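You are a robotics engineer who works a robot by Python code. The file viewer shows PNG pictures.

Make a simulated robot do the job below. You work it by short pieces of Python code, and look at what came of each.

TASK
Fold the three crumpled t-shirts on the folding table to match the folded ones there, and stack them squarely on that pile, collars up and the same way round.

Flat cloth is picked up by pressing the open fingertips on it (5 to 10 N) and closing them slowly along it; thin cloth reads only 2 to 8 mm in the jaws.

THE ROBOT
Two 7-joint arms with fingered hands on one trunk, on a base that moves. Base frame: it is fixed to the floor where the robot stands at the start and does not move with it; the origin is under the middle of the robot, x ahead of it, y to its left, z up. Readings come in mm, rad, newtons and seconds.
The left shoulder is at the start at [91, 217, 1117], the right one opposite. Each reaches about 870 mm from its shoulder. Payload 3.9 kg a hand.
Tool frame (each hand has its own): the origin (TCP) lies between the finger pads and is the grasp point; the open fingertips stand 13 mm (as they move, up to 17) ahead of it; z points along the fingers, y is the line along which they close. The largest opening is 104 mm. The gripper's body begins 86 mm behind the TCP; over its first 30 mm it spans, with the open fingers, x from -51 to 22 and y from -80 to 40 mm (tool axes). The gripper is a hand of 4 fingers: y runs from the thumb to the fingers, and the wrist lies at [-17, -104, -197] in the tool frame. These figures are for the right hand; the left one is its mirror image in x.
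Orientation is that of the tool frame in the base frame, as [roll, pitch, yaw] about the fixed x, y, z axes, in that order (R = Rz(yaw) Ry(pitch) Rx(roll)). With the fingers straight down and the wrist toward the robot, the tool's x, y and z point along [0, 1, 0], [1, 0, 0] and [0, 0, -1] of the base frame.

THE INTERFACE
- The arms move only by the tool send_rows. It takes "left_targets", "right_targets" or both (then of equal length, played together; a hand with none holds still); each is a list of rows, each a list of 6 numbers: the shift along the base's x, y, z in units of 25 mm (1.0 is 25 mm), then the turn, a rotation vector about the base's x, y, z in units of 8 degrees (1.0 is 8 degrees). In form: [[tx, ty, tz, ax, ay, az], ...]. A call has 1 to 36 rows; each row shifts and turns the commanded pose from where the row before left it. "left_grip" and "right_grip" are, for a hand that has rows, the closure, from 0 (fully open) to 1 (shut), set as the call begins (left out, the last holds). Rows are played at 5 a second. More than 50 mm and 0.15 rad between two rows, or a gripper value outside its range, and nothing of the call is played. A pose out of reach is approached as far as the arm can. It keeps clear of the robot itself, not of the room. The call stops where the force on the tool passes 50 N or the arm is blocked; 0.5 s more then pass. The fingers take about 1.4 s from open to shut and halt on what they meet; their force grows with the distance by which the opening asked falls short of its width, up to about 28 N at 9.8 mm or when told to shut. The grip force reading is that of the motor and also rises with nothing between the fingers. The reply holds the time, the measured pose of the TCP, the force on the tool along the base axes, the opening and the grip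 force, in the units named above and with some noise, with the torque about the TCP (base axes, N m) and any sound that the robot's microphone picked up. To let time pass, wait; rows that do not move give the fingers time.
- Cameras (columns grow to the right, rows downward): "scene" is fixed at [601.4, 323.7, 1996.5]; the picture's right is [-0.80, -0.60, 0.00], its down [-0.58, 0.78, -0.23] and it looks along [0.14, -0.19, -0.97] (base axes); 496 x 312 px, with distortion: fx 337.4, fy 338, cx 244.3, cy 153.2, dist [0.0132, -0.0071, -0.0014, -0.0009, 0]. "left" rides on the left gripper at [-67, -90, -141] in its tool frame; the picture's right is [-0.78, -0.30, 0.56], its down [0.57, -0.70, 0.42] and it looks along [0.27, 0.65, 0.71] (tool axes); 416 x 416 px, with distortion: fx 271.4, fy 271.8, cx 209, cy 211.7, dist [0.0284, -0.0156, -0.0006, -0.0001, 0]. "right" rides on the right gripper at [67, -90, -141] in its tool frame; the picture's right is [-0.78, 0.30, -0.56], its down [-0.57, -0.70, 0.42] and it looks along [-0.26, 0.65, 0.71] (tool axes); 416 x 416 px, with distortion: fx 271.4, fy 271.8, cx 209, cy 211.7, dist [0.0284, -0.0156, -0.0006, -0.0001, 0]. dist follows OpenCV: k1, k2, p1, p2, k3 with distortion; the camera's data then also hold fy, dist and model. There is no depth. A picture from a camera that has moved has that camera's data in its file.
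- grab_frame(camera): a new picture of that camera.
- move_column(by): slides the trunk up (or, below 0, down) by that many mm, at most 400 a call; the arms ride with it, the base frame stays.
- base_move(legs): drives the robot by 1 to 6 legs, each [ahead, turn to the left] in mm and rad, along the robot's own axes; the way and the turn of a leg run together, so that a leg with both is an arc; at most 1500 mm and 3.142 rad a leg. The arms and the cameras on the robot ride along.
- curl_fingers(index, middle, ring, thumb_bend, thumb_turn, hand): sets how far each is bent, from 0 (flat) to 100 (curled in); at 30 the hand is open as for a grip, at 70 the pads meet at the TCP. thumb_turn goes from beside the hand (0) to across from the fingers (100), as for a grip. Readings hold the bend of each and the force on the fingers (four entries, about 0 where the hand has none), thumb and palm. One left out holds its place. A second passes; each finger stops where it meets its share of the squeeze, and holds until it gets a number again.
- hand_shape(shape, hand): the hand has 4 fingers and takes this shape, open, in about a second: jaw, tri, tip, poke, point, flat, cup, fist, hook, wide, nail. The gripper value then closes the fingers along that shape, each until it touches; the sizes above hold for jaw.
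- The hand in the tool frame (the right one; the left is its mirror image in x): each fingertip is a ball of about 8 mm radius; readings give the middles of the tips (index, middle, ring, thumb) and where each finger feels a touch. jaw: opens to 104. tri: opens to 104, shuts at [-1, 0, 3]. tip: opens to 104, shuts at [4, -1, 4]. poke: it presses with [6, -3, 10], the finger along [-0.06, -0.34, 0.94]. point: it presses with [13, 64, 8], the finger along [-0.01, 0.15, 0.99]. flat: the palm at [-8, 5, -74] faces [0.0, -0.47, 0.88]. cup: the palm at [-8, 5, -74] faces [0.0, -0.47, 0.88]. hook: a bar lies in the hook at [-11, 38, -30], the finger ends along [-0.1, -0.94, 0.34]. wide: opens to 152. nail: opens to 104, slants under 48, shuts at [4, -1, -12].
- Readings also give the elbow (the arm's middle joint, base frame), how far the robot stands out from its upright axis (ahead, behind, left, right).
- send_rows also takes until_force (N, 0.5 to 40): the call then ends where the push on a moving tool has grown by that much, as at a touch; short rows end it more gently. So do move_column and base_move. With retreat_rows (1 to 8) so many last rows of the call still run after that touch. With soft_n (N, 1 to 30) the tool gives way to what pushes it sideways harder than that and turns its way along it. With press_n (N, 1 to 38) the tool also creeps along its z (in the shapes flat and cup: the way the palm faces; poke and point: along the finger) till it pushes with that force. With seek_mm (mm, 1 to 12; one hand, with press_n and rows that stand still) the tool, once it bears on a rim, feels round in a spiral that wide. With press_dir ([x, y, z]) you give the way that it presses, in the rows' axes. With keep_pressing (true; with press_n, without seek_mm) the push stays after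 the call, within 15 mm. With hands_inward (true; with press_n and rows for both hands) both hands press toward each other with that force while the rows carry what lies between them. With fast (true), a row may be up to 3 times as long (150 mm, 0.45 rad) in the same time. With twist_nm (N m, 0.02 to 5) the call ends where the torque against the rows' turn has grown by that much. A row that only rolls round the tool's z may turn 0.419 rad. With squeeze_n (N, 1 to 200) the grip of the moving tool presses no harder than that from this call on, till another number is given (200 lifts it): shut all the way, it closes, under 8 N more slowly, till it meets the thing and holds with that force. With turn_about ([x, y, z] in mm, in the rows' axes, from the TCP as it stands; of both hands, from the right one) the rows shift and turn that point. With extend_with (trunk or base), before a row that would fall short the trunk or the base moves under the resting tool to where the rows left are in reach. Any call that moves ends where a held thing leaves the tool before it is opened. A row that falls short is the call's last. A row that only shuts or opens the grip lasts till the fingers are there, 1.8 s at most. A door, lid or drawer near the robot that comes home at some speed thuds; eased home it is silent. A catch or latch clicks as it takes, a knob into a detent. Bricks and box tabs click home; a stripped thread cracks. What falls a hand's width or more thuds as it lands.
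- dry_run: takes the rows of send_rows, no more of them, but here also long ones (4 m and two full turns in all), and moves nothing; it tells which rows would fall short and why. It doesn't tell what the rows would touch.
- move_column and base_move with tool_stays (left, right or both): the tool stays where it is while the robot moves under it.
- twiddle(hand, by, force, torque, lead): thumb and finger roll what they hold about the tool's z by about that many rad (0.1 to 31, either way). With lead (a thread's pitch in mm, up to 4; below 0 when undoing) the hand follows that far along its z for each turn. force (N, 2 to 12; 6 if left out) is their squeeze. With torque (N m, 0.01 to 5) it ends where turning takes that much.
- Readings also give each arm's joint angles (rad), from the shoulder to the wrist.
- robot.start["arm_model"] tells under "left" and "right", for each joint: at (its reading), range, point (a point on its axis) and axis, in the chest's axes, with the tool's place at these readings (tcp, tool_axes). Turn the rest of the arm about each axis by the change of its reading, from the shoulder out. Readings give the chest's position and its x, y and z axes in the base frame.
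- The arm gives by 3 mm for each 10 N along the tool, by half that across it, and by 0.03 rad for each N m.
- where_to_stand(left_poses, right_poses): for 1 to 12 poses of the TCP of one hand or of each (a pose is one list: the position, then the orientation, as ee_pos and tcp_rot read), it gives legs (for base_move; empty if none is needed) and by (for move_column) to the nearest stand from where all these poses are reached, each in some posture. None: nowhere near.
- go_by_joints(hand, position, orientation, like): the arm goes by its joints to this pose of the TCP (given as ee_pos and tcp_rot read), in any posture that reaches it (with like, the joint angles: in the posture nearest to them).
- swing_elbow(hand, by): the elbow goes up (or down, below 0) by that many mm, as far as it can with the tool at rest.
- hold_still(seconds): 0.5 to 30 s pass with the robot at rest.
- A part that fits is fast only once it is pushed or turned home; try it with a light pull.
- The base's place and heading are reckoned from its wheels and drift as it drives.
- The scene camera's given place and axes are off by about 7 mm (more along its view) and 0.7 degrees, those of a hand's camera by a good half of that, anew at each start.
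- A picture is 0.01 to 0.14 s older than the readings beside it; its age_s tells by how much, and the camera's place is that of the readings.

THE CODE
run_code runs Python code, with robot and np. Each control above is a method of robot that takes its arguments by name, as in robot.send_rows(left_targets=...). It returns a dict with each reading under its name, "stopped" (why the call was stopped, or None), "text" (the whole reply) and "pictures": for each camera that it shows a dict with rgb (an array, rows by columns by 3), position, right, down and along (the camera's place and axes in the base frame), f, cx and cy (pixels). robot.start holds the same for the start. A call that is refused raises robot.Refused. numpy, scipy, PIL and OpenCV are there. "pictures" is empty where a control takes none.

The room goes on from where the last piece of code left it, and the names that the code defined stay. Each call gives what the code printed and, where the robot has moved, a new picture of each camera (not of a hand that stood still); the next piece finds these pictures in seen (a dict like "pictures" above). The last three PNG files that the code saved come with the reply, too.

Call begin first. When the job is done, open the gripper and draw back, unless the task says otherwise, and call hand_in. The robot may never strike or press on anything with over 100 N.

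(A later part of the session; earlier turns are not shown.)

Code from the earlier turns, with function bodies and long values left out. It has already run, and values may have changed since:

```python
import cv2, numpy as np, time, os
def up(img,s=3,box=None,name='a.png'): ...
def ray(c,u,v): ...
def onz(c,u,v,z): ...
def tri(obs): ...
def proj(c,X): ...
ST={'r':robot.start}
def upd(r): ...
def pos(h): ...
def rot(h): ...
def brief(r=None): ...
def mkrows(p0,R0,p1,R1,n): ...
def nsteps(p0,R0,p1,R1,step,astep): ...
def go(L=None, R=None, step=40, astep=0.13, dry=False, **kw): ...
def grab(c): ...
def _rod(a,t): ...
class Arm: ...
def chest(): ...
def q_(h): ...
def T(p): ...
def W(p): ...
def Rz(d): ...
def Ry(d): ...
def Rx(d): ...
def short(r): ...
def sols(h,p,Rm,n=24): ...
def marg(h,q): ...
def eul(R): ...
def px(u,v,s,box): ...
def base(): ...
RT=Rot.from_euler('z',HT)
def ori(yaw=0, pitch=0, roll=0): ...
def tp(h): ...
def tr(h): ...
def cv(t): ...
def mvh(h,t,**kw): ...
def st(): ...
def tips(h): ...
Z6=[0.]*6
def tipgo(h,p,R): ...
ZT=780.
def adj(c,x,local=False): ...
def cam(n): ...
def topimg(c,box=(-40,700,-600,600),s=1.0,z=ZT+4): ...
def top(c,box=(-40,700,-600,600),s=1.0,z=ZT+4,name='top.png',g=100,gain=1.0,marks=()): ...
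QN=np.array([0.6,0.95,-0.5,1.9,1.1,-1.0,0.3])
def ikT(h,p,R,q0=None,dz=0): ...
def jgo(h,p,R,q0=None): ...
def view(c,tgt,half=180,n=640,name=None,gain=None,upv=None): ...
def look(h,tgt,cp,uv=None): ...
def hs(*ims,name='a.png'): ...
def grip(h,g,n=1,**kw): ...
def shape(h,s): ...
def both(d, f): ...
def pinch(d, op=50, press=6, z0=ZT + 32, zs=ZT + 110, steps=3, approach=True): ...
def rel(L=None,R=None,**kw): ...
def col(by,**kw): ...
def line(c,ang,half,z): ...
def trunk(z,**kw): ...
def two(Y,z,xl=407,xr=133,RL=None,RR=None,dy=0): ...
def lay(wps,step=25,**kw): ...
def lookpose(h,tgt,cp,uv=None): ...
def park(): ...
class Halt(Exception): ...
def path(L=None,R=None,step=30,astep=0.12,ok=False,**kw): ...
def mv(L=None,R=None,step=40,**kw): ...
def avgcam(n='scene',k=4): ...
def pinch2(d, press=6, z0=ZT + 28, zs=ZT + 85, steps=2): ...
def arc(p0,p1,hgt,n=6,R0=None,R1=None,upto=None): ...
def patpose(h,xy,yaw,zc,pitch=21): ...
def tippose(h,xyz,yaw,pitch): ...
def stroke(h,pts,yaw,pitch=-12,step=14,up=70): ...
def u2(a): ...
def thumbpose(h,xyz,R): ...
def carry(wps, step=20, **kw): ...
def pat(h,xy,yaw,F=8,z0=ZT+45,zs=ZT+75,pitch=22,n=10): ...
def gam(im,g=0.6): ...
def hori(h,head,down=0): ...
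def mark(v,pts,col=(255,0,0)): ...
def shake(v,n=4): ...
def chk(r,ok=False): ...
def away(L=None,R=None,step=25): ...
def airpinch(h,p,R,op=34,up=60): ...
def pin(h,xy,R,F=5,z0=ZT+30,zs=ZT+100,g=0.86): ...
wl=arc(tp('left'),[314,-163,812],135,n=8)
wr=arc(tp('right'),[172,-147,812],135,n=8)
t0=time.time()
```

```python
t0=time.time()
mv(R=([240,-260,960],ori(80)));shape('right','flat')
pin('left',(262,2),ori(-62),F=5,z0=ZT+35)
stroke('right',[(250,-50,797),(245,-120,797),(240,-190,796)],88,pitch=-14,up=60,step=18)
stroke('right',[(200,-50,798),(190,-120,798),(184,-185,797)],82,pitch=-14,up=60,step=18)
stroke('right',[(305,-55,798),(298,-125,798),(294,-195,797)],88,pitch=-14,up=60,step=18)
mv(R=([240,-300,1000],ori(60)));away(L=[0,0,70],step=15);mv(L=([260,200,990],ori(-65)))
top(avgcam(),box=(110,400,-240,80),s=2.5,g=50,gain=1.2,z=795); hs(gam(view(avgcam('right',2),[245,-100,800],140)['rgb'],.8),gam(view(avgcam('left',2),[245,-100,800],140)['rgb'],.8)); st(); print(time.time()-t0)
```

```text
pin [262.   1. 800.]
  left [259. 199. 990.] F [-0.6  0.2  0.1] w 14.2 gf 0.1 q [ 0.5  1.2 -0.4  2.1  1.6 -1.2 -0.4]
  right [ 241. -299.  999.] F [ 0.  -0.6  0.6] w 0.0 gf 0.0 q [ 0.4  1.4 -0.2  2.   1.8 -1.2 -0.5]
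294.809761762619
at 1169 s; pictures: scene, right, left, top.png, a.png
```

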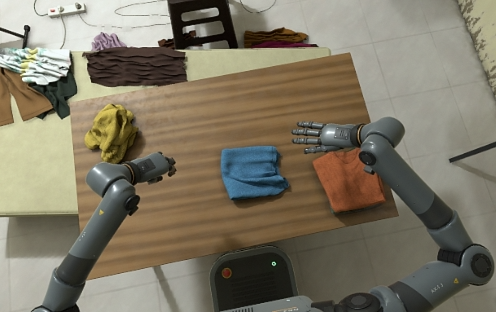

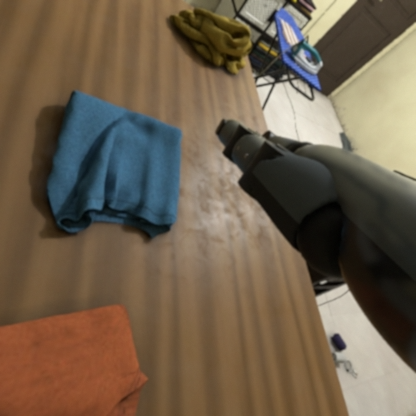

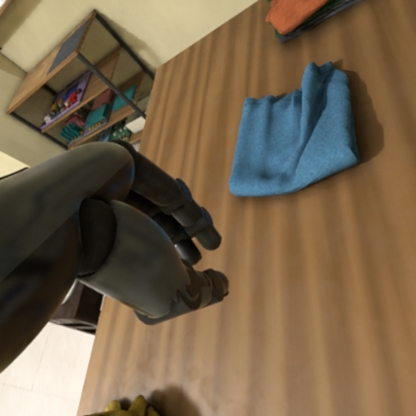

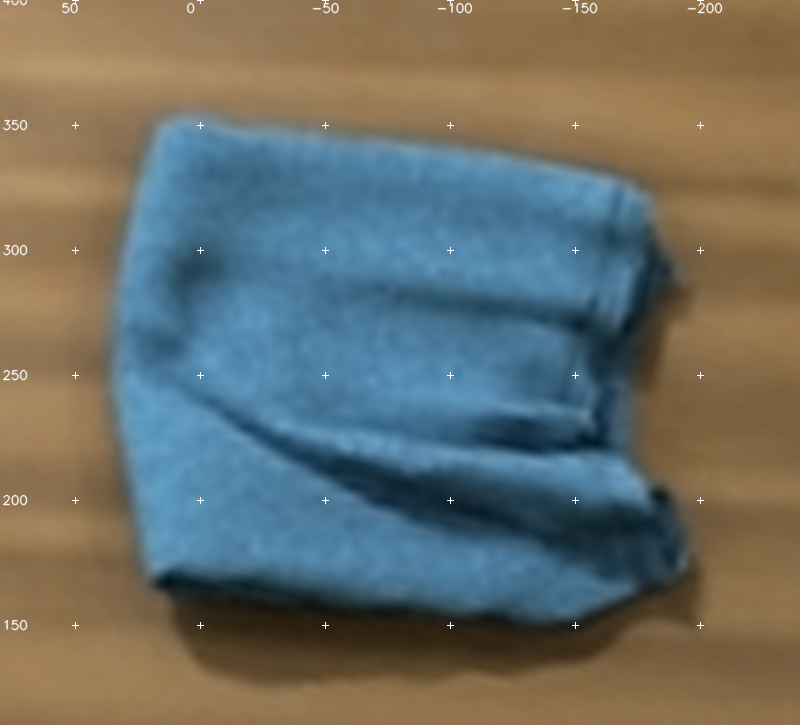

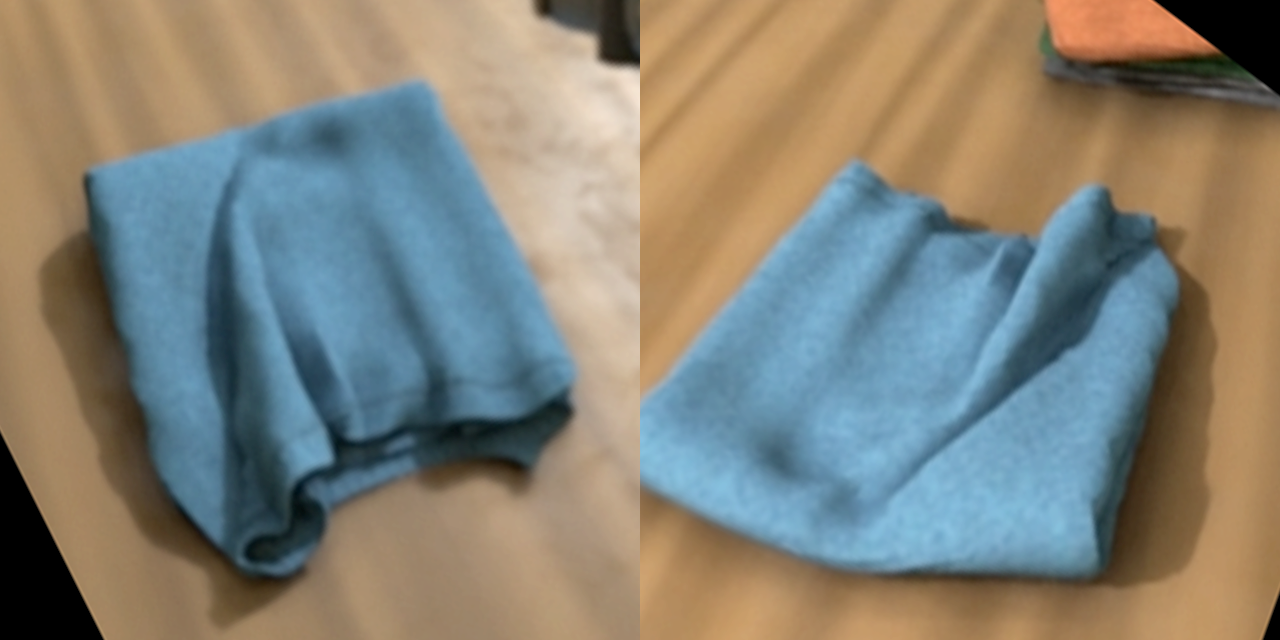

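```python
t0=time.time()
trunk(1265,tool_stays='both')
pin('left',(298,-125),ori(-62),F=5,z0=ZT+35)
stroke('right',[(240,-148,798),(200,-147,797),(158,-145,797)],14,pitch=-18,up=65,step=15)
mv(R=([240,-300,1000],ori(60)));away(L=[0,0,70],step=15);mv(L=([260,200,990],ori(-65)))
top(avgcam(),box=(110,400,-240,80),s=2.5,g=50,gain=1.2,z=795); hs(gam(view(avgcam('right',2),[245,-100,800],140)['rgb'],.8),gam(view(avgcam('left',2),[245,-100,800],140)['rgb'],.8)); st(); print(time.time()-t0)
```

```text
pin [ 298. -125.  801.]
  left [261. 200. 989.] F [ 0.6  0.1 -0.7] w 15.2 gf 0.0 q [ 0.4  1.2 -0.5  2.   1.5 -1.1 -0.4]
  right [ 240. -298. 1000.] F [ 0.8  1.2 -0.1] w 0.0 gf 0.1 q [ 0.3  1.4 -0.4  2.   1.7 -1.  -0.6]
184.51516127586365
at 1189 s; pictures: scene, top.png, a.png
```

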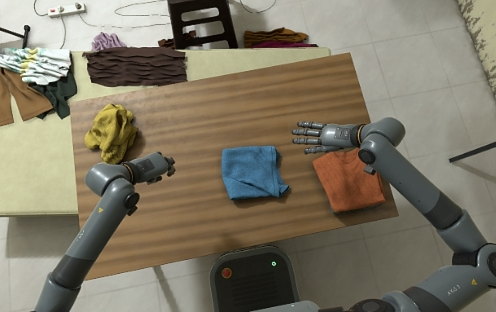

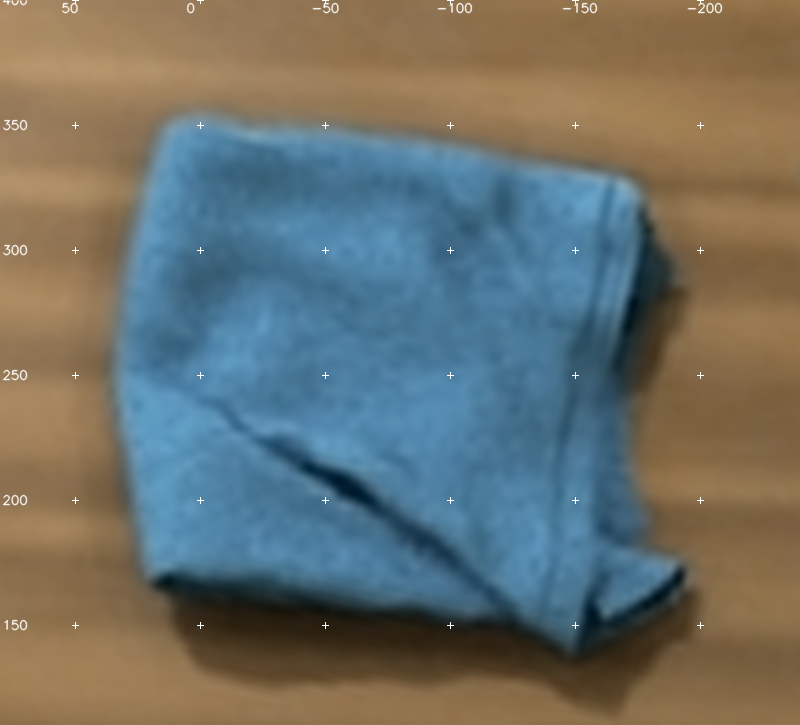

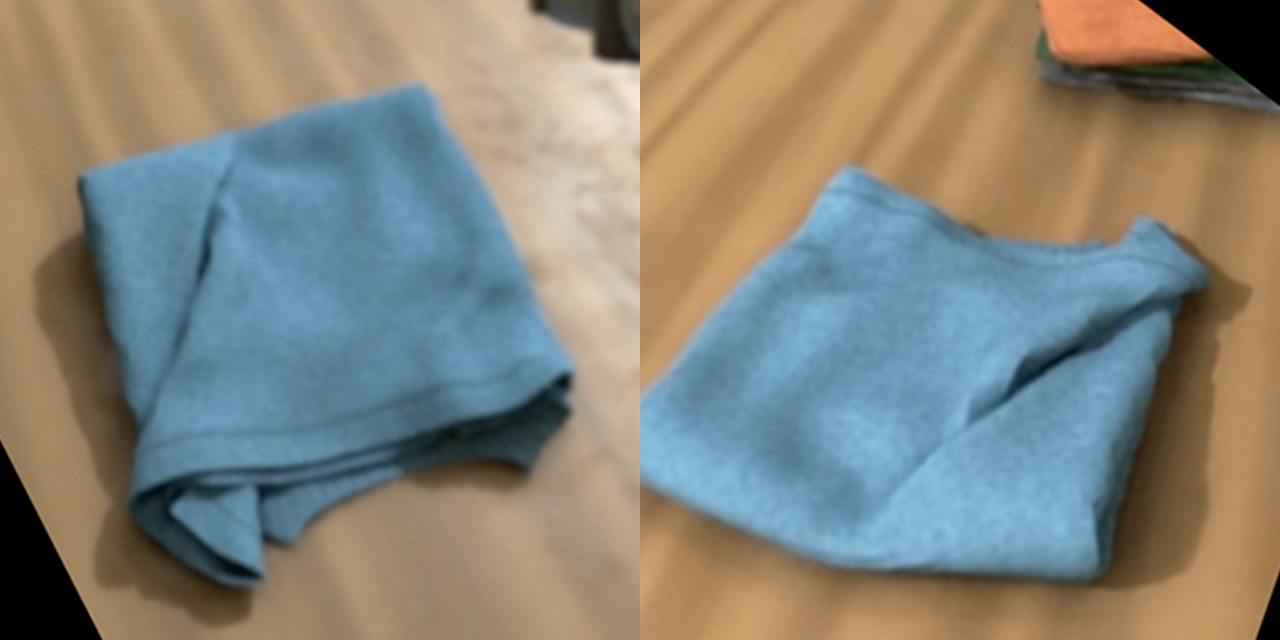

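```python
import inspect
st()
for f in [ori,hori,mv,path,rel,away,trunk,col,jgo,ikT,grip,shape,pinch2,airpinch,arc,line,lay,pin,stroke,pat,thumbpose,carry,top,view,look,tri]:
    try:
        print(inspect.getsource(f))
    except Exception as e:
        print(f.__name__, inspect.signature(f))
```

```text
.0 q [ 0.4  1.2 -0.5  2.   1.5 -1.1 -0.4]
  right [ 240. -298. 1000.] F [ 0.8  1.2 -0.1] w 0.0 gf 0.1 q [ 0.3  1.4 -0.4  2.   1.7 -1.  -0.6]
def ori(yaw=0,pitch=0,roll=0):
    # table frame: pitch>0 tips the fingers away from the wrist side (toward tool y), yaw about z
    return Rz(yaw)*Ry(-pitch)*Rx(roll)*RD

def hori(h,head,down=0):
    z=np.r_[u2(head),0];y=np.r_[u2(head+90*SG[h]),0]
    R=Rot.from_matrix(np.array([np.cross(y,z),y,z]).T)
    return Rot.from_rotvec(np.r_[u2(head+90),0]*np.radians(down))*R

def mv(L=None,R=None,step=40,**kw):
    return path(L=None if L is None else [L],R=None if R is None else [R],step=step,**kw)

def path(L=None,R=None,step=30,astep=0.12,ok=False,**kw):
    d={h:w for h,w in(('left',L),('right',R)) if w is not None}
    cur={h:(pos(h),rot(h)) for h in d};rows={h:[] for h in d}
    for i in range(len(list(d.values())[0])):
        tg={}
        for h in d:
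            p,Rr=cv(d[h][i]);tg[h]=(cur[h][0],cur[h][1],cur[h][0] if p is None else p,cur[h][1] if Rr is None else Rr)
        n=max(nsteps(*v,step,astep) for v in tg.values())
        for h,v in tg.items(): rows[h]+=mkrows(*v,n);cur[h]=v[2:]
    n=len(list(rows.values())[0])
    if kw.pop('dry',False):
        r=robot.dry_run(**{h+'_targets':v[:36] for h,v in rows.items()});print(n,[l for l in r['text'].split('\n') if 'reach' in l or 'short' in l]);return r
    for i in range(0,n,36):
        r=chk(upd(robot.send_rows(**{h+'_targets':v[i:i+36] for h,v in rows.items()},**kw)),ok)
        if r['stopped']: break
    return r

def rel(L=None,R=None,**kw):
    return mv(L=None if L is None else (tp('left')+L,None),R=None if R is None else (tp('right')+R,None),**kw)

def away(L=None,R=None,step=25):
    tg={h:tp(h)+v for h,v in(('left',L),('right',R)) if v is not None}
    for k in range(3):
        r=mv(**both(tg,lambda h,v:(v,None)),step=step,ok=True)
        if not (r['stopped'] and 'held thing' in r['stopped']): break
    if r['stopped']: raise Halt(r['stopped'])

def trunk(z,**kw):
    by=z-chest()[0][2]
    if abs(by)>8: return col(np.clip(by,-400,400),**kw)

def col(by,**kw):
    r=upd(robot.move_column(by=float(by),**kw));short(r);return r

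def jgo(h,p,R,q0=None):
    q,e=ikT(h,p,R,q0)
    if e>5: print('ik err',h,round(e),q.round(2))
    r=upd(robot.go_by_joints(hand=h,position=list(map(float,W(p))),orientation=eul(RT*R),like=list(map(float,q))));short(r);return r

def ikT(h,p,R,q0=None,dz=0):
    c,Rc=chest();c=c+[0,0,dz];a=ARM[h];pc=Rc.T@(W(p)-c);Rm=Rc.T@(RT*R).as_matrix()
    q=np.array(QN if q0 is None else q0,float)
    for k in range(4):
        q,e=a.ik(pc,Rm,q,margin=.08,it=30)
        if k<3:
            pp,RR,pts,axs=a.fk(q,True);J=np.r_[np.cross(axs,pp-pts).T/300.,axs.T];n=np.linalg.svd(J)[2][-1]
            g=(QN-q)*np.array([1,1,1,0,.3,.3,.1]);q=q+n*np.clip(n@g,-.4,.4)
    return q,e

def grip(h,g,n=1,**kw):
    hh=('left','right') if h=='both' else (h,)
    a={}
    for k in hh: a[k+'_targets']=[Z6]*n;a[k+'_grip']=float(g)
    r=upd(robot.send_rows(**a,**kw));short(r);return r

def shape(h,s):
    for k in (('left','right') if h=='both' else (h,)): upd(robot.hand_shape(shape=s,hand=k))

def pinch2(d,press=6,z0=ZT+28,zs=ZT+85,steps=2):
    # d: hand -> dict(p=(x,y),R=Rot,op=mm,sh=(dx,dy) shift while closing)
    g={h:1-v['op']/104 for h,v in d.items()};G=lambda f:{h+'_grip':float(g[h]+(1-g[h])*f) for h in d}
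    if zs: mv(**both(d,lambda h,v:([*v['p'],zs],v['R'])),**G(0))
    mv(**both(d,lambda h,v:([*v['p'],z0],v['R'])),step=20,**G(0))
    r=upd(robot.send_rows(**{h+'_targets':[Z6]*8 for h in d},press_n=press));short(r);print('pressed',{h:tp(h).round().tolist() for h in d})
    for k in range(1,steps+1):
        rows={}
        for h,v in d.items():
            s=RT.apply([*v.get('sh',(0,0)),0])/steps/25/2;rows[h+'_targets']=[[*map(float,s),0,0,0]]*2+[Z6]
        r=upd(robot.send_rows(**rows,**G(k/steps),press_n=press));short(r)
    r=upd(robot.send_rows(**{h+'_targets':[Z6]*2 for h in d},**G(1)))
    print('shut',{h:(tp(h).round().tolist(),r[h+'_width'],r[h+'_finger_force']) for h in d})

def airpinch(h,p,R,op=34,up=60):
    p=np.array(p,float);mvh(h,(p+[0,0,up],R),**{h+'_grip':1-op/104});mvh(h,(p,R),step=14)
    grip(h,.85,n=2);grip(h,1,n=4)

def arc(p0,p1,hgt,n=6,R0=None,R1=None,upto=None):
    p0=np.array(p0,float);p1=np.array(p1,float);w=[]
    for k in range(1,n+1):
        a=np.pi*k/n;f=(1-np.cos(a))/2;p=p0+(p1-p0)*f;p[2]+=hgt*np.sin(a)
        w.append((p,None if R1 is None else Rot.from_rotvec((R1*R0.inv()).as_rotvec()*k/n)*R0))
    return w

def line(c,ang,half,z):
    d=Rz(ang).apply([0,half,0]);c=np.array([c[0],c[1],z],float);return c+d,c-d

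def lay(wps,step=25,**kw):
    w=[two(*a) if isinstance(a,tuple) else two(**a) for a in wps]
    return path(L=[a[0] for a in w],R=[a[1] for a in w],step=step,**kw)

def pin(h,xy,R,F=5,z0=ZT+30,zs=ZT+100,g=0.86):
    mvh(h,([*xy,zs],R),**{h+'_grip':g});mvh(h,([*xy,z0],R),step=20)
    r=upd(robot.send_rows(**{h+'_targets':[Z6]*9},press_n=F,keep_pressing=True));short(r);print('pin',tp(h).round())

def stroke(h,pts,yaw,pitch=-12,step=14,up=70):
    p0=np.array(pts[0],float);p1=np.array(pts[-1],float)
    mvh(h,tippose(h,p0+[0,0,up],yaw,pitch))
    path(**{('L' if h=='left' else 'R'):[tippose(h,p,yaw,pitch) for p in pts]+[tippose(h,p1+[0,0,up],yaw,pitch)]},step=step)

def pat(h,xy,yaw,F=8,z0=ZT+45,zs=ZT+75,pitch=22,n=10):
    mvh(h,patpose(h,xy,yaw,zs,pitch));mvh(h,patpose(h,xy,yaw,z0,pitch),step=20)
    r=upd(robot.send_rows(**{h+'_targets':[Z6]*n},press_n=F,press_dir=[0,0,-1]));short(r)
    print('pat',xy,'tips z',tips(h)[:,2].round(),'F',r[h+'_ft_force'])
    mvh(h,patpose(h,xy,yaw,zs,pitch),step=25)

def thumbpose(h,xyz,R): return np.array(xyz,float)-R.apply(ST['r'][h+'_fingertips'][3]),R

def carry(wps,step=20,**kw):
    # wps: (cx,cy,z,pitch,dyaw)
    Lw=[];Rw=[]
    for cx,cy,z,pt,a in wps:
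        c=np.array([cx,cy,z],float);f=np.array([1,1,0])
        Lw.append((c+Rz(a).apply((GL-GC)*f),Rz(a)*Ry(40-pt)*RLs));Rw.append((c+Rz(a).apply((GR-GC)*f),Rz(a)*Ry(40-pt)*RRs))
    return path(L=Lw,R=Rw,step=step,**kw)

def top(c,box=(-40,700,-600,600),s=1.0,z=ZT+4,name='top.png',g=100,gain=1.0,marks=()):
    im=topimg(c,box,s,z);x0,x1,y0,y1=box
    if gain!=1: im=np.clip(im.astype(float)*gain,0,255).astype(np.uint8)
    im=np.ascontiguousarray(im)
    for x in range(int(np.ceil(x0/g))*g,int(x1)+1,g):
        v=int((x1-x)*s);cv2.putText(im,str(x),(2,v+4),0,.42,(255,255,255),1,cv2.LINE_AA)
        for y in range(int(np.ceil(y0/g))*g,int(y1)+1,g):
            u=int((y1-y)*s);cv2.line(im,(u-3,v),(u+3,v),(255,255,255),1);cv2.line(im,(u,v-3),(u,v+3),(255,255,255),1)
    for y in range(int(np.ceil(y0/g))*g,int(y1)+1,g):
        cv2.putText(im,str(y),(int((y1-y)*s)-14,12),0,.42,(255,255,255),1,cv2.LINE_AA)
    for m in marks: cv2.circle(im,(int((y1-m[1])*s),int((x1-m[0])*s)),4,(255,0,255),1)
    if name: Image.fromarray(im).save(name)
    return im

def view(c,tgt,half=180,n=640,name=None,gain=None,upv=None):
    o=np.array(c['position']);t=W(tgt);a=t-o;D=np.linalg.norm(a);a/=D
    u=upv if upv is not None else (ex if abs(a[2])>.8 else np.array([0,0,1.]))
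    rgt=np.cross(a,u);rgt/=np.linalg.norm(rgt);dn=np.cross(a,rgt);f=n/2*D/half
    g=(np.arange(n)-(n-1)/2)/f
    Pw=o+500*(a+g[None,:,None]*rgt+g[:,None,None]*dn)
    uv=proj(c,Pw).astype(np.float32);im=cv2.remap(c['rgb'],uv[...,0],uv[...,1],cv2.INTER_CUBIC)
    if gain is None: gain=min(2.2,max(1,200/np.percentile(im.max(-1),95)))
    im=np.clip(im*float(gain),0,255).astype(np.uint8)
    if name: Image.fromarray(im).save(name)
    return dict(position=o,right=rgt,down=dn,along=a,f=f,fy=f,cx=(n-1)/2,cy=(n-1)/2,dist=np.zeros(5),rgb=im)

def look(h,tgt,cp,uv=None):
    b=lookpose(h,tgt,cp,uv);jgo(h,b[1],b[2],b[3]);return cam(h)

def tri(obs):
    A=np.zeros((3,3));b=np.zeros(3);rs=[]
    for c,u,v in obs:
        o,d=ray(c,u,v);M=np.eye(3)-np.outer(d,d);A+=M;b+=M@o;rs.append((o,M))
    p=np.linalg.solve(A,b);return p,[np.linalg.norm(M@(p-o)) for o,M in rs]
at 1189 s; pictures: none, as the robot has not moved
```

```python
st()
c=avgcam('scene',4)
top(c,s=0.9,name='top.png')
top(c,box=(80,440,-260,100),s=2.2,z=ZT+15,g=50,name='top2.png',gain=1.3)
print(QN)
```

```text
left [261. 200. 989.] F [ 0.6  0.1 -0.7] w 15.2 gf 0.0 q [ 0.4  1.2 -0.5  2.   1.5 -1.1 -0.4]
  right [ 240. -298. 1000.] F [ 0.8  1.2 -0.1] w 0.0 gf 0.1 q [ 0.3  1.4 -0.4  2.   1.7 -1.  -0.6]
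[ 0.6   0.95 -0.5   1.9   1.1  -1.    0.3 ]
at 1189 s; pictures: top.png, top2.png
```

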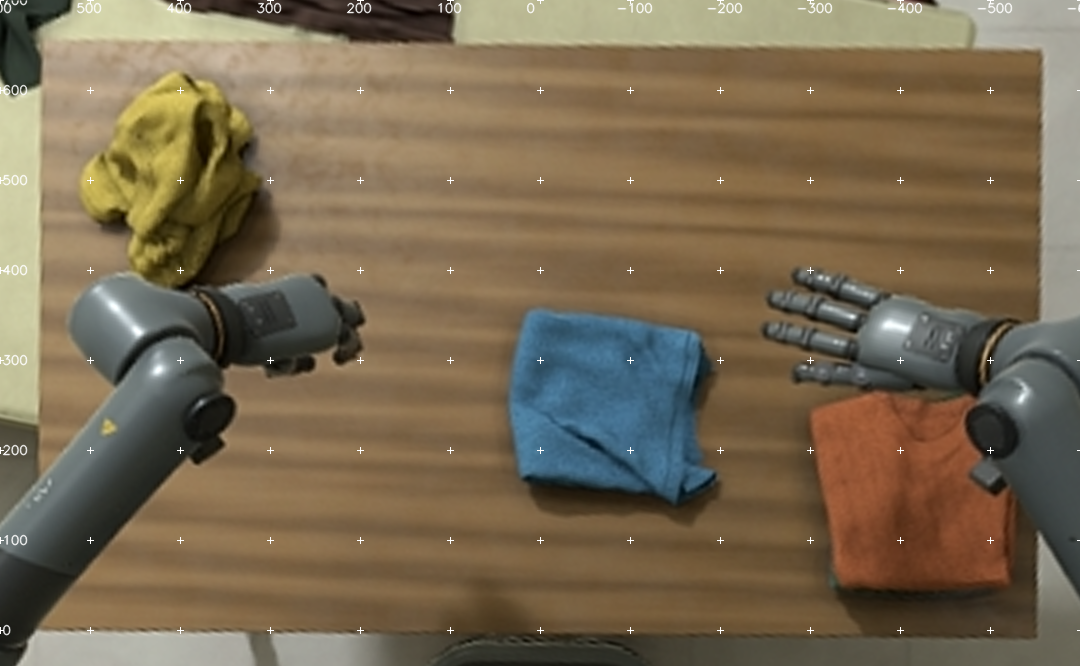

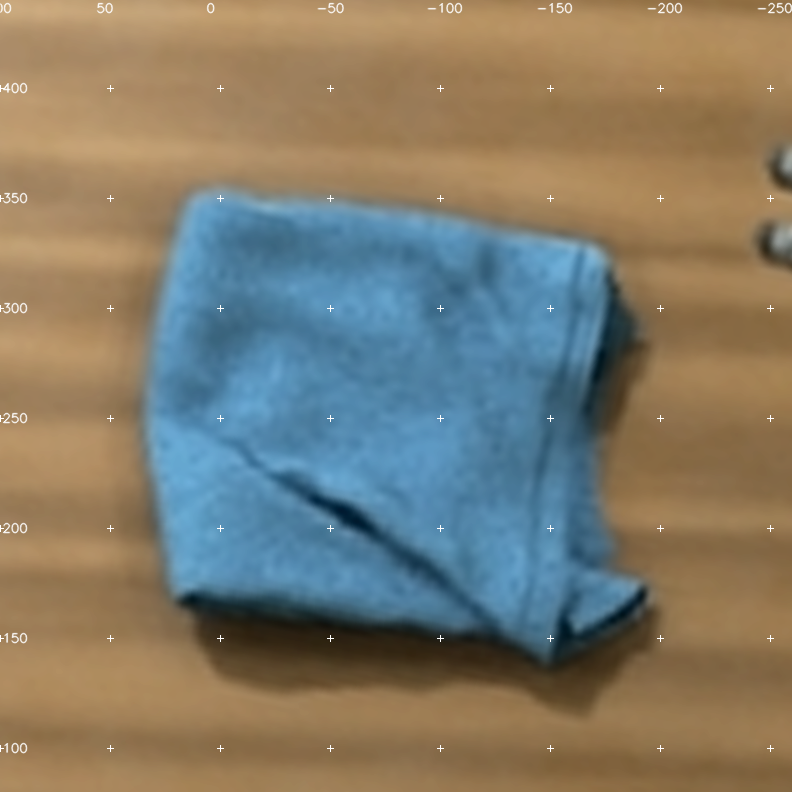

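```python
print(chest()[0], T(chest()[0]))
for dz in (-100,0):
  for h,p,yaws in (('left',(205,15,805),(30,50,70,85)),('right',(320,15,805),(70,85,100))):
    for yw in yaws:
        for pt in (-30,-40):
            q,e=ikT(h,p,ori(yw,pt),dz=dz);print(dz,h,yw,pt,round(e,1),q.round(2))
for j in robot.start['arm_model']['left']['joints'] if 'joints' in robot.start['arm_model']['left'] else []: print(j['range'])
print(ST['r']['left_fingertips'])
```

```text
[ 374.1  537.6 1263.7] [-2.70073752e+02 -1.62580531e-01  1.26370000e+03]
-100 left 30 -30 0.4 [ 0.68  0.55 -0.96  1.9   0.76 -1.77  1.74]
-100 left 30 -40 0.2 [ 0.7   0.56 -0.9   1.82  0.96 -1.74  1.67]
-100 left 50 -30 0.1 [ 0.67  0.55 -0.96  1.92  0.77 -1.82  2.1 ]
-100 left 50 -40 0.1 [ 0.66  0.59 -0.89  1.89  0.95 -1.73  2.04]
-100 left 70 -30 0.1 [ 0.66  0.54 -0.96  1.94  0.79 -1.86  2.46]
-100 left 70 -40 0.4 [ 0.62  0.61 -0.89  1.96  0.92 -1.73  2.41]
-100 left 85 -30 0.1 [ 0.66  0.53 -0.96  1.94  0.82 -1.89  2.74]
-100 left 85 -40 0.0 [ 0.6   0.61 -0.9   2.    0.89 -1.73  2.69]
-100 right 70 -30 0.0 [ 1.02  0.16 -0.89  1.1   0.92 -1.51 -0.3 ]
-100 right 70 -40 0.1 [ 1.13 -0.   -0.9   0.82  0.87 -1.59 -0.35]
-100 right 85 -30 0.0 [ 1.03  0.15 -0.9   1.1   0.95 -1.53 -0.56]
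-100 right 85 -40 0.1 [ 1.11  0.02 -0.92  0.89  0.86 -1.6  -0.57]
-100 right 100 -30 0.0 [ 1.03  0.14 -0.9   1.1   0.98 -1.55 -0.81]
-100 right 100 -40 0.1 [ 1.08  0.04 -0.94  0.98  0.86 -1.62 -0.78]
0 left 30 -30 0.2 [ 0.56  0.46 -1.03  1.68  0.59 -1.57  1.65]
0 left 30 -40 0.1 [ 0.6   0.46 -0.97  1.6   0.8  -1.55  1.56]
0 left 50 -30 0.1 [ 0.55  0.46 -1.03  1.7   0.59 -1.62  2.01]
0 left 50 -40 0.0 [ 0.55  0.49 -0.97  1.67  0.78 -1.55  1.92]
0 left 70 -30 0.3 [ 0.54  0.45 -1.03  1.71  0.6  -1.67  2.36]
0 left 70 -40 0.2 [ 0.51  0.51 -0.97  1.74  0.74 -1.54  2.29]
0 left 85 -30 0.0 [ 0.53  0.43 -1.02  1.72  0.61 -1.7   2.62]
0 left 85 -40 0.0 [ 0.48  0.52 -0.97  1.78  0.71 -1.55  2.57]
0 right 70 -30 0.0 [ 0.98 -0.01 -0.9   0.74  0.84 -1.29 -0.45]
0 right 70 -40 12.7 [ 1.28 -0.21 -1.59  0.27  1.58 -1.19 -0.5 ]
0 right 85 -30 0.1 [ 0.98 -0.02 -0.9   0.73  0.86 -1.3  -0.71]
0 right 85 -40 5.3 [ 1.28 -0.13 -1.62  0.45  1.55 -1.18 -0.65]
0 right 100 -30 0.1 [ 0.99 -0.03 -0.91  0.74  0.89 -1.33 -0.96]
0 right 100 -40 0.1 [ 1.1  -0.19 -0.97  0.44  0.83 -1.31 -0.95]
[[-7.6, 14.4, 4.5], [11.2, 15.8, 3.8], [29.9, -7.3, -53.4], [-0.1, -16.0, 3.5]]
at 1189 s; pictures: none, as the robot has not moved
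```

```python
shape('right','tri')
RLf=ori(62,-38,-12);RRf=ori(96,-38,12)
for h,p,R in (('left',(197,30,810),RLf),('right',(325,30,810),RRf)):
    for dz in (-100,-140):
        q,e=ikT(h,p,R,dz=dz);print(h,dz,round(e,1),q.round(2))
    cp=np.array(p)+R.apply([67*(1 if h=='right' else -1),-90,-141]);wp=np.array(p)+R.apply([-17*(1 if h=='right' else -1),-104,-197]);print(cp.round(),wp.round())
print(robot.start['arm_model']['left'] if isinstance(robot.start['arm_model']['left'],list) else {k:(v if k!='joints' else [j['range'] for j in v]) for k,v in robot.start['arm_model']['left'].items()})
trunk(1150,tool_stays='both')
grip('both',1-42/104,n=3)
st()
```

```text
left -100 0.4 [ 0.51  0.7  -0.9   2.11  0.75 -1.63  2.41]
left -140 0.0 [ 0.57  0.73 -0.86  2.18  0.83 -1.7   2.45]
[240.  33. 985.] [ 162.   88. 1023.]
right -100 11.9 [ 1.45 -0.2  -1.35  0.25  1.58 -1.48 -0.87]
right -140 1.8 [ 1.5  -0.12 -1.31  0.36  1.58 -1.54 -0.82]
[287.  49. 985.] [ 379.   70. 1023.]
{'at': [1.58162, 1.0074, -1.1411, 1.62455, -1.88897, 1.39365, -2.16159], 'range': [[-1.15192, 2.96706], [-0.40143, 2.56563], [-2.56563, 2.56563], [0.03491, 2.51327], [-2.86234, 2.86234], [-2.00713, 2.00713], [-3.00197, 3.00197]], 'point': [[69.8, 153.6, 0.1], [90.4, 217.0, 19.9], [156.3, 270.7, 37.2], [327.6, 372.5, 83.7], [410.5, 300.5, 110.5], [495.9, 76.8, 123.6], [529.0, 76.8, 79.6]], 'axis': [[0.0, -0.9554, -0.2954], [-0.0109, -0.2954, 0.9553], [-0.76, -0.6184, -0.1999], [0.2806, -0.0348, -0.9592], [-0.5446, 0.8172, -0.189], [0.6629, 0.5574, 0.4999], [-0.6018, -0.0006, 0.7987]], 'slides': [False, False, False, False, False, False, False], 'tcp': [600.4, 60.1, -73.0], 'tool_axes': [[-0.0007, 1.0, 0.0002], [1.0, 0.0007, -0.0001], [-0.0001, 0.0002, -1.0]]}
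  left [260. 202. 989.] F [ 0.4 -0.4  0. ] w 41.7 gf 0.1 q [ 0.6  1.3 -0.3  2.1  1.7 -1.2 -0.3]
  right [ 241. -298. 1002.] F [-0.3  0.1  0.4] w 41.8 gf 0.2 q [ 0.4  1.5 -0.2  2.   1.9 -1.2 -0.5]
at 1194 s; pictures: scene, right, left
```

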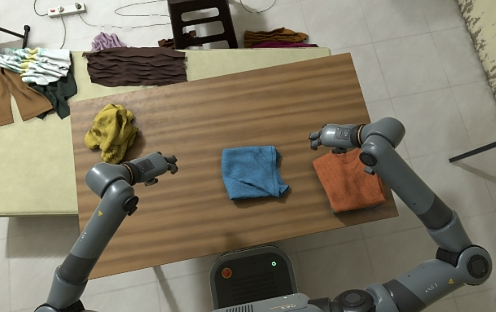

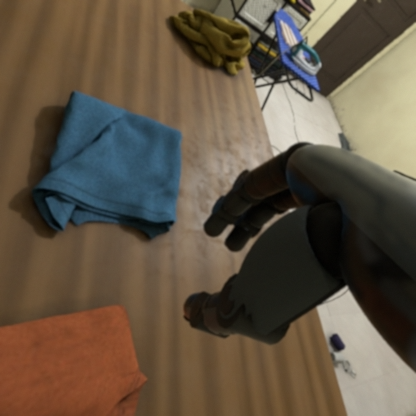

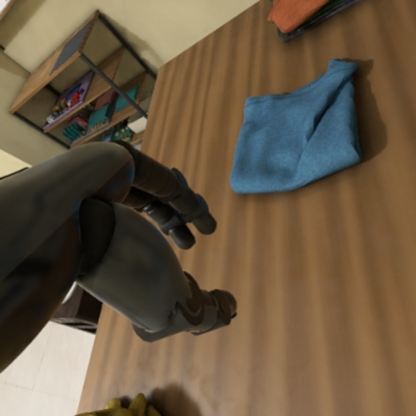

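```python
def hp(h,p,R):
    s=1 if h=='right' else -1;p=np.array(p,float)
    return p+R.apply([67*s,-90,-141]),p+R.apply([-17*s,-104,-197])
pl=(195,30,808);pr=(327,25,808)
for L_,R_ in [((62,-45,-20),(96,-26,6)),((70,-45,-20),(90,-26,6)),((80,-45,-20),(86,-26,8)),((62,-25,-20),(96,-40,4)),((75,-42,-22),(80,-28,10)),((86,-42,-22),(75,-28,10)),((86,-42,-18),(86,-25,10))]:
    RL_=ori(*L_);RR_=ori(*R_);cl,wl=hp('left',pl,RL_);cr,wr=hp('right',pr,RR_)
    ql,el=ikT('left',pl,RL_);qr,er=ikT('right',pr,RR_)
    print(L_,R_,'cam',cl.round(),cr.round(),round(np.linalg.norm(cl-cr)),'err',round(el),round(er),ql.round(1),qr.round(1))
```

```text
(62, -45, -20) (96, -26, 6) cam [230.  64. 982.] [277.   3. 980.] 77 err 0 0 [ 0.4  0.8 -0.9  2.2  0.7 -1.5  2.5] [ 1.1  0.1 -0.8  0.9  1.1 -1.6 -0.8]
(70, -45, -20) (90, -26, 6) cam [225.  68. 982.] [275.   9. 980.] 78 err 0 0 [ 0.4  0.8 -0.9  2.2  0.7 -1.5  2.6] [ 1.1  0.1 -0.8  0.9  1.1 -1.5 -0.7]
(80, -45, -20) (86, -26, 8) cam [218.  73. 982.] [279.  13. 981.] 86 err 0 0 [ 0.4  0.7 -0.9  2.2  0.6 -1.5  2.8] [ 1.1  0.1 -0.8  0.9  1.1 -1.5 -0.6]
(62, -25, -20) (96, -40, 4) cam [201.   9. 987.] [268.  43. 977.] 76 err 0 0 [ 0.5  0.6 -1.   2.2  0.4 -1.7  2.5] [ 1.2 -0.1 -0.9  0.7  0.9 -1.6 -0.8]
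(75, -42, -22) (80, -28, 10) cam [214.  64. 984.] [285.  24. 983.] 82 err 0 0 [ 0.4  0.7 -0.9  2.2  0.5 -1.6  2.8] [ 1.2  0.  -0.8  0.8  1.1 -1.5 -0.5]
(86, -42, -22) (75, -28, 10) cam [207.  67. 984.] [285.  27. 983.] 87 err 0 0 [ 0.3  0.6 -0.9  2.2  0.4 -1.7  2.9] [ 1.1  0.1 -0.8  0.8  1.1 -1.5 -0.4]
(86, -42, -18) (86, -25, 10) cam [218.  65. 983.] [284.  10. 982.] 87 err 0 0 [ 0.4  0.7 -0.9  2.2  0.5 -1.7  2.9] [ 1.1  0.1 -0.8  0.8  1.1 -1.5 -0.6]
at 1194 s; pictures: none, as the robot has not moved
```

```python
RLf=ori(70,-43,-20);RRf=ori(90,-29,8)
def fingpose(h,xyz,R):
    f=R.apply(np.array(ST['r'][h+'_fingertips'][:2]));k=f.mean(0);k[2]=f[:,2].min()
    return np.array(xyz,float)-k,R
pL=fingpose('left',(203,52,880),RLf);pR=fingpose('right',(326,46,880),RRf)
r=path(L=[((220,150,950),ori(0,-15,-8)),pL],R=[((300,-120,950),ori(80,-15,4)),pR],step=35,dry=True)
print(r['text'][:600])
```

```text
22 ['every row is in reach']
every row is in reach
left fingertips at the last pose, as now bent (base frame): [[766.0, 252.0, 885.0], [753.0, 267.0, 880.0], [741.0, 303.0, 940.0], [722.0, 239.0, 924.0]]
right fingertips at the last pose, as now bent (base frame): [[839.0, 181.0, 881.0], [854.0, 167.0, 878.0], [870.0, 145.0, 943.0], [812.0, 137.0, 909.0]]
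at 1194 s; pictures: scene
```

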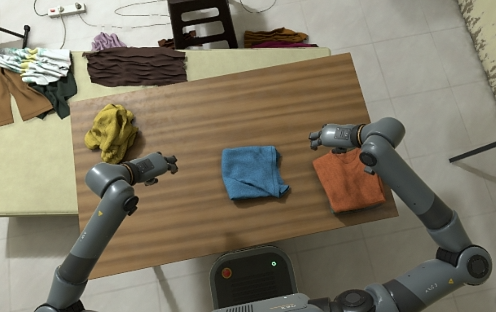

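```python
r=path(L=[((220,150,950),ori(0,-15,-8)),pL],R=[((300,-120,950),ori(80,-15,4)),pR],step=35)
mv(L=fingpose('left',(203,52,796),RLf),R=fingpose('right',(326,46,796),RRf),step=20)
st();print(tips('left').round(),tips('right').round())
hs(gam(cam('left')['rgb']),gam(cam('right')['rgb']))
```

```text
left [198.  36. 820.] F [0.9 0.1 0.4] w 41.7 gf 0.0 q [ 0.5  0.8 -0.9  2.2  0.7 -1.5  2.7]
  right [326.  25. 814.] F [-1.  -0.5  0.1] w 42.1 gf 0.1 q [ 1.3  0.2 -1.1  0.9  1.4 -1.5 -0.6]
[[214.  51. 800.]
 [195.  53. 795.]
 [161.  72. 854.]
 [190.  13. 838.]] [[318.  48. 798.]
 [337.  47. 795.]
 [364.  42. 860.]
 [325.  -3. 825.]]
at 1200 s; pictures: scene, right, left, a.png
```

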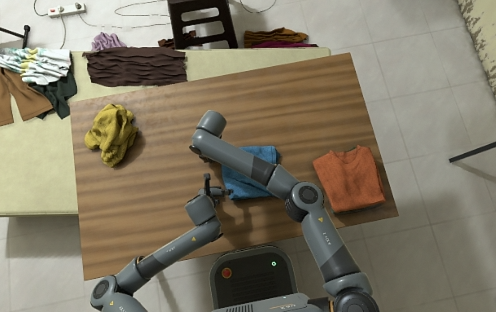

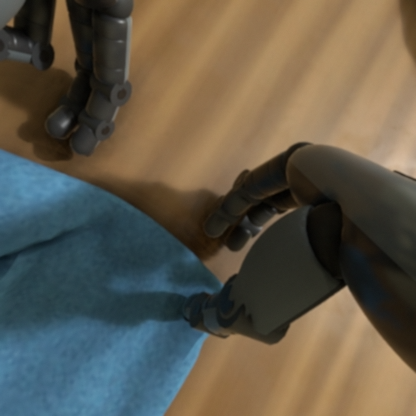

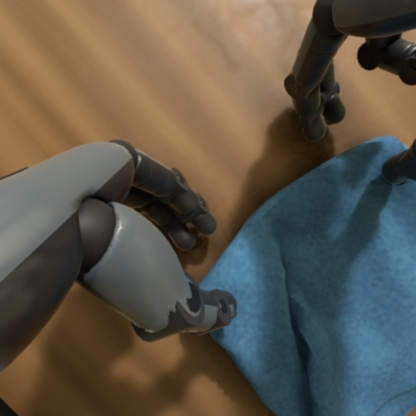

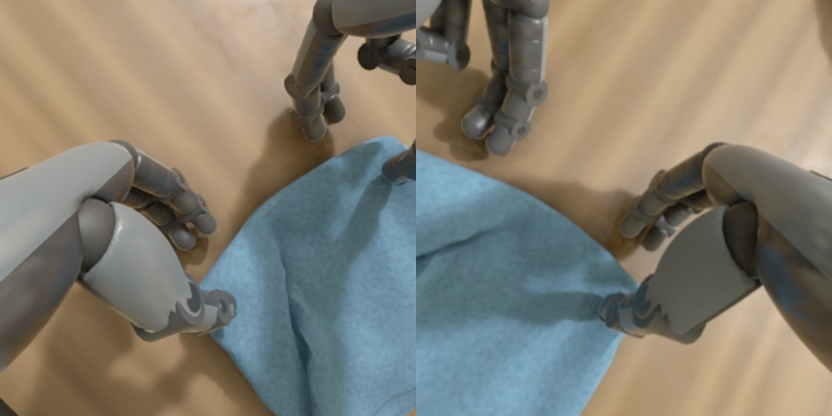

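```python
grip('right',1-52/104,n=3)
mv(L=fingpose('left',(205,52,792),RLf),R=fingpose('right',(324,46,792),RRf),step=20)
for h in ('left','right'):
    d=RT.apply([0,0,-2.])/25
    r=upd(robot.send_rows(**{h+'_targets':[[*map(float,d),0,0,0]]*6},until_force=2.0));short(r);print(h,tips(h).round()[:2],r[h+'_ft_force'])
```

```text
! stopped in row 3 (left hand): the force on the tool changed by as much as was asked; the commanded pose now lies on the row's line, as far along as the tool got
left [[214.  50. 796.]
 [195.  52. 791.]] [-0.7, 0.3, 0.7]
  ! stopped in row 5 (right hand): the force on the tool changed by as much as was asked; the commanded pose now lies on the row's line, as far along as the tool got
right [[314.  45. 791.]
 [335.  44. 788.]] [0.0, 0.0, 0.8]
at 1205 s; pictures: scene, right, left
```

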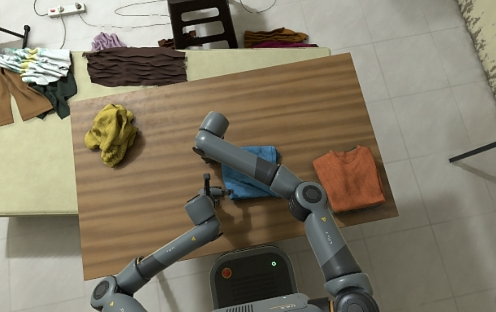

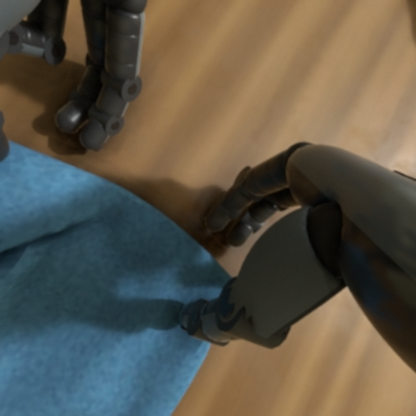

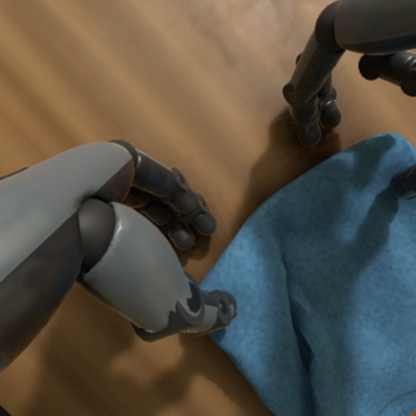

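```python
rel(L=[0,0,-3],R=[0,0,-1.5]);r=upd(robot.hold_still(seconds=0.5));print(r['left_ft_force'],r['right_ft_force'],tips('left')[:2,2],tips('right')[:2,2])
rel(L=[-3,-44,0],R=[-2,-42,0],step=9)
st();print(tips('left').round(),tips('right').round())
hs(gam(cam('left')['rgb']),gam(cam('right')['rgb']))
```

```text
[1.9, 0.4, 4.2] [-0.6, -0.7, 3.7] [794.34607212 789.55807779] [790.39691241 788.3998809 ]
  left [195.  -6. 815.] F [0.3 2.6 7.2] w 41.7 gf 0.2 q [ 0.5  0.7 -1.   2.2  0.6 -1.6  2.7]
  right [321. -22. 808.] F [0.6 1.9 4.9] w 51.9 gf 0.0 q [ 1.2  0.3 -1.1  1.1  1.4 -1.5 -0.6]
[[212.   9. 795.]
 [193.  12. 789.]
 [159.  30. 849.]
 [188. -29. 833.]] [[311.   6. 791.]
 [332.   5. 788.]
 [358.  -5. 855.]
 [321. -54. 822.]]
at 1207 s; pictures: scene, right, left, a.png
```

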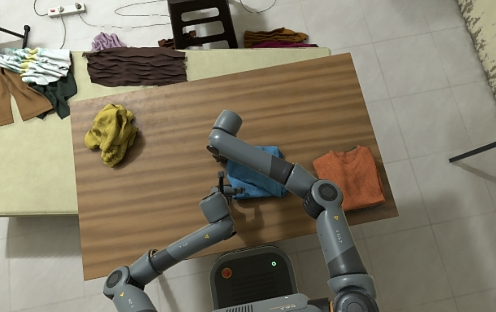

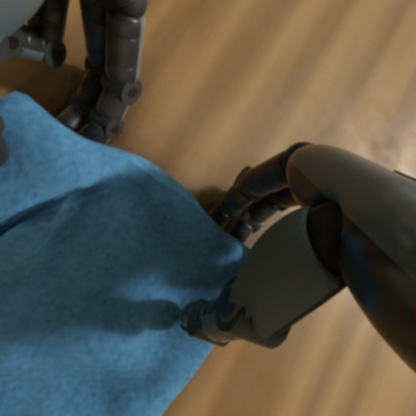

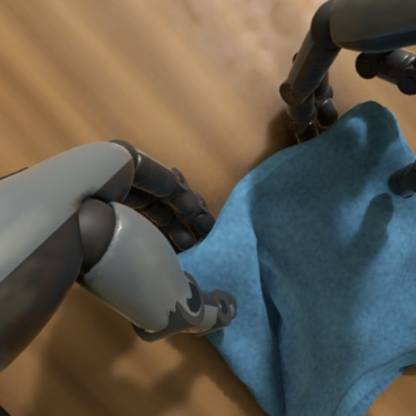

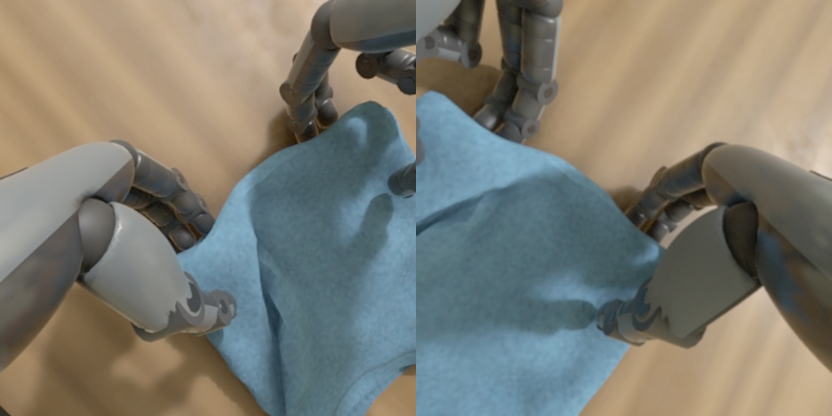

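```python
def gstep(gl,gr,dl,dr,n=2,extra=1):
    a={}
    for h,g,d in (('left',gl,dl),('right',gr,dr)):
        s=RT.apply(d)/25/n;a[h+'_targets']=[[*map(float,s),0,0,0]]*n+[Z6]*extra;a[h+'_grip']=float(g)
    r=upd(robot.send_rows(**a));short(r);print([ (h,r[h+'_width'],r[h+'_ft_force'][2],tips(h)[:2,2].round().tolist()) for h in('left','right')]);return r
gstep(1-30/104,1-36/104,[-1,-3,-3],[0,-2,-3])
gstep(1-18/104,1-20/104,[-1,-3,-3],[0,-2,-3])
gstep(1,1,[0,-2,-2],[0,-1,-2],extra=4)
st()
rel(L=[0,-5,40],R=[0,-5,45],step=12)
st()
hs(gam(cam('left')['rgb']),gam(cam('right')['rgb']))
```

```text
[('left', 24.7, 0.8, [798.0, 793.0]), ('right', 26.1, -0.3, [795.0, 794.0])]
[('left', 15.4, 0.6, [797.0, 793.0]), ('right', 13.6, 0.3, [793.0, 793.0])]
[('left', 7.3, 1.7, [797.0, 793.0]), ('right', 6.0, 2.7, [792.0, 792.0])]
  left [193. -17. 804.] F [ 1.1 -0.3  1.7] w 7.3 gf 12.7 q [ 0.5  0.6 -1.   2.2  0.6 -1.5  2.7]
  right [321. -28. 800.] F [-0.5  0.6  2.7] w 6.0 gf 27.6 q [ 1.2  0.3 -1.1  1.1  1.4 -1.5 -0.6]
  left [194. -22. 845.] F [0.6 0.1 0. ] w 5.6 gf 12.4 q [ 0.6  0.6 -0.9  2.2  0.7 -1.6  2.8]
  right [322. -34. 842.] F [-0.1  0.1 -0.5] w 4.7 gf 27.7 q [ 1.2  0.4 -1.1  1.2  1.4 -1.5 -0.6]
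at 1213 s; pictures: scene, right, left, a.png
```

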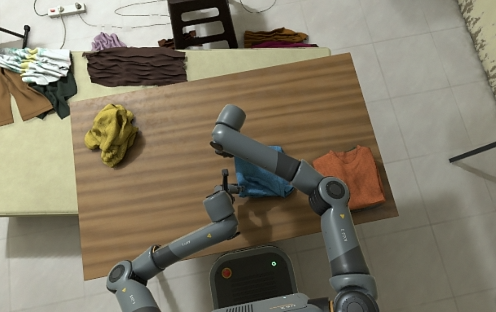

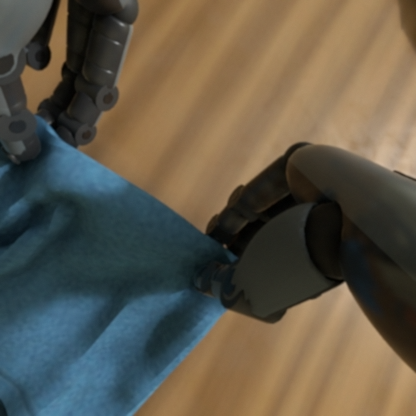

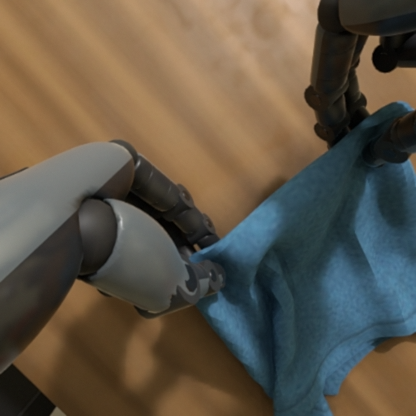

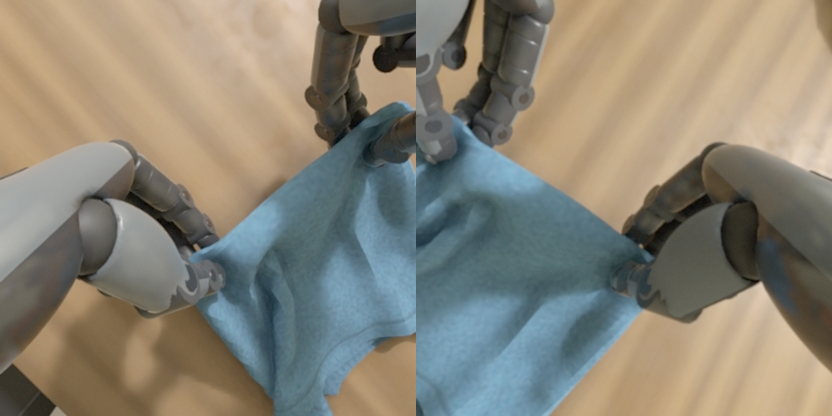

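```python
Lw=[((192,-52,900),ori(68,-32,-18)),((188,-100,952),ori(66,-18,-16)),((186,-135,1000),ori(64,-6,-14)),((186,-140,1040),ori(62,0,-12))]
Rw=[((321,-63,900),ori(90,-20,8)),((317,-110,952),ori(92,-10,8)),((315,-145,1000),ori(93,-2,8)),((315,-150,1040),ori(94,2,8))]
for a,b in zip(Lw,Rw):
    print(round(np.linalg.norm(hp('left',*a)[0]-hp('right',*b)[0])),ikT('left',*a,dz=60)[0].round(1),ikT('right',*b,dz=60)[0].round(1))
path(L=Lw[:2],R=Rw[:2],step=18)
trunk(1260,tool_stays='both')
path(L=Lw[2:],R=Rw[2:],step=18)
st()
hs(gam(cam('left')['rgb']),gam(cam('right')['rgb']))
```

```text
75 [ 0.7  0.5 -1.   2.1  0.6 -1.8  2.8] [ 1.   0.4 -0.8  1.3  1.2 -1.6 -0.7]
83 [ 1.1  0.4 -1.2  2.   0.9 -1.9  2.9] [ 0.9  0.6 -0.6  1.4  1.5 -1.6 -0.8]
93 [ 0.5 -0.3 -0.8  1.5 -0.7 -1.9  1.9] [ 0.9  0.7 -0.5  1.4  1.6 -1.7 -0.8]
100 [ 0.6 -0.3 -0.7  1.4 -0.8 -1.9  1.7] [ 1.   0.7 -0.5  1.4  1.7 -1.7 -0.8]
  left [ 186. -139. 1040.] F [-0.2 -0.3  0.8] w 5.5 gf 12.6 q [ 1.6  0.2 -1.4  1.7  1.2 -2.   3. ]
  right [ 314. -150. 1042.] F [ 0.1  0.6 -0.3] w 3.1 gf 28.4 q [ 1.   0.8 -0.6  1.4  1.8 -1.6 -0.9]
at 1220 s; pictures: scene, right, left, a.png
```

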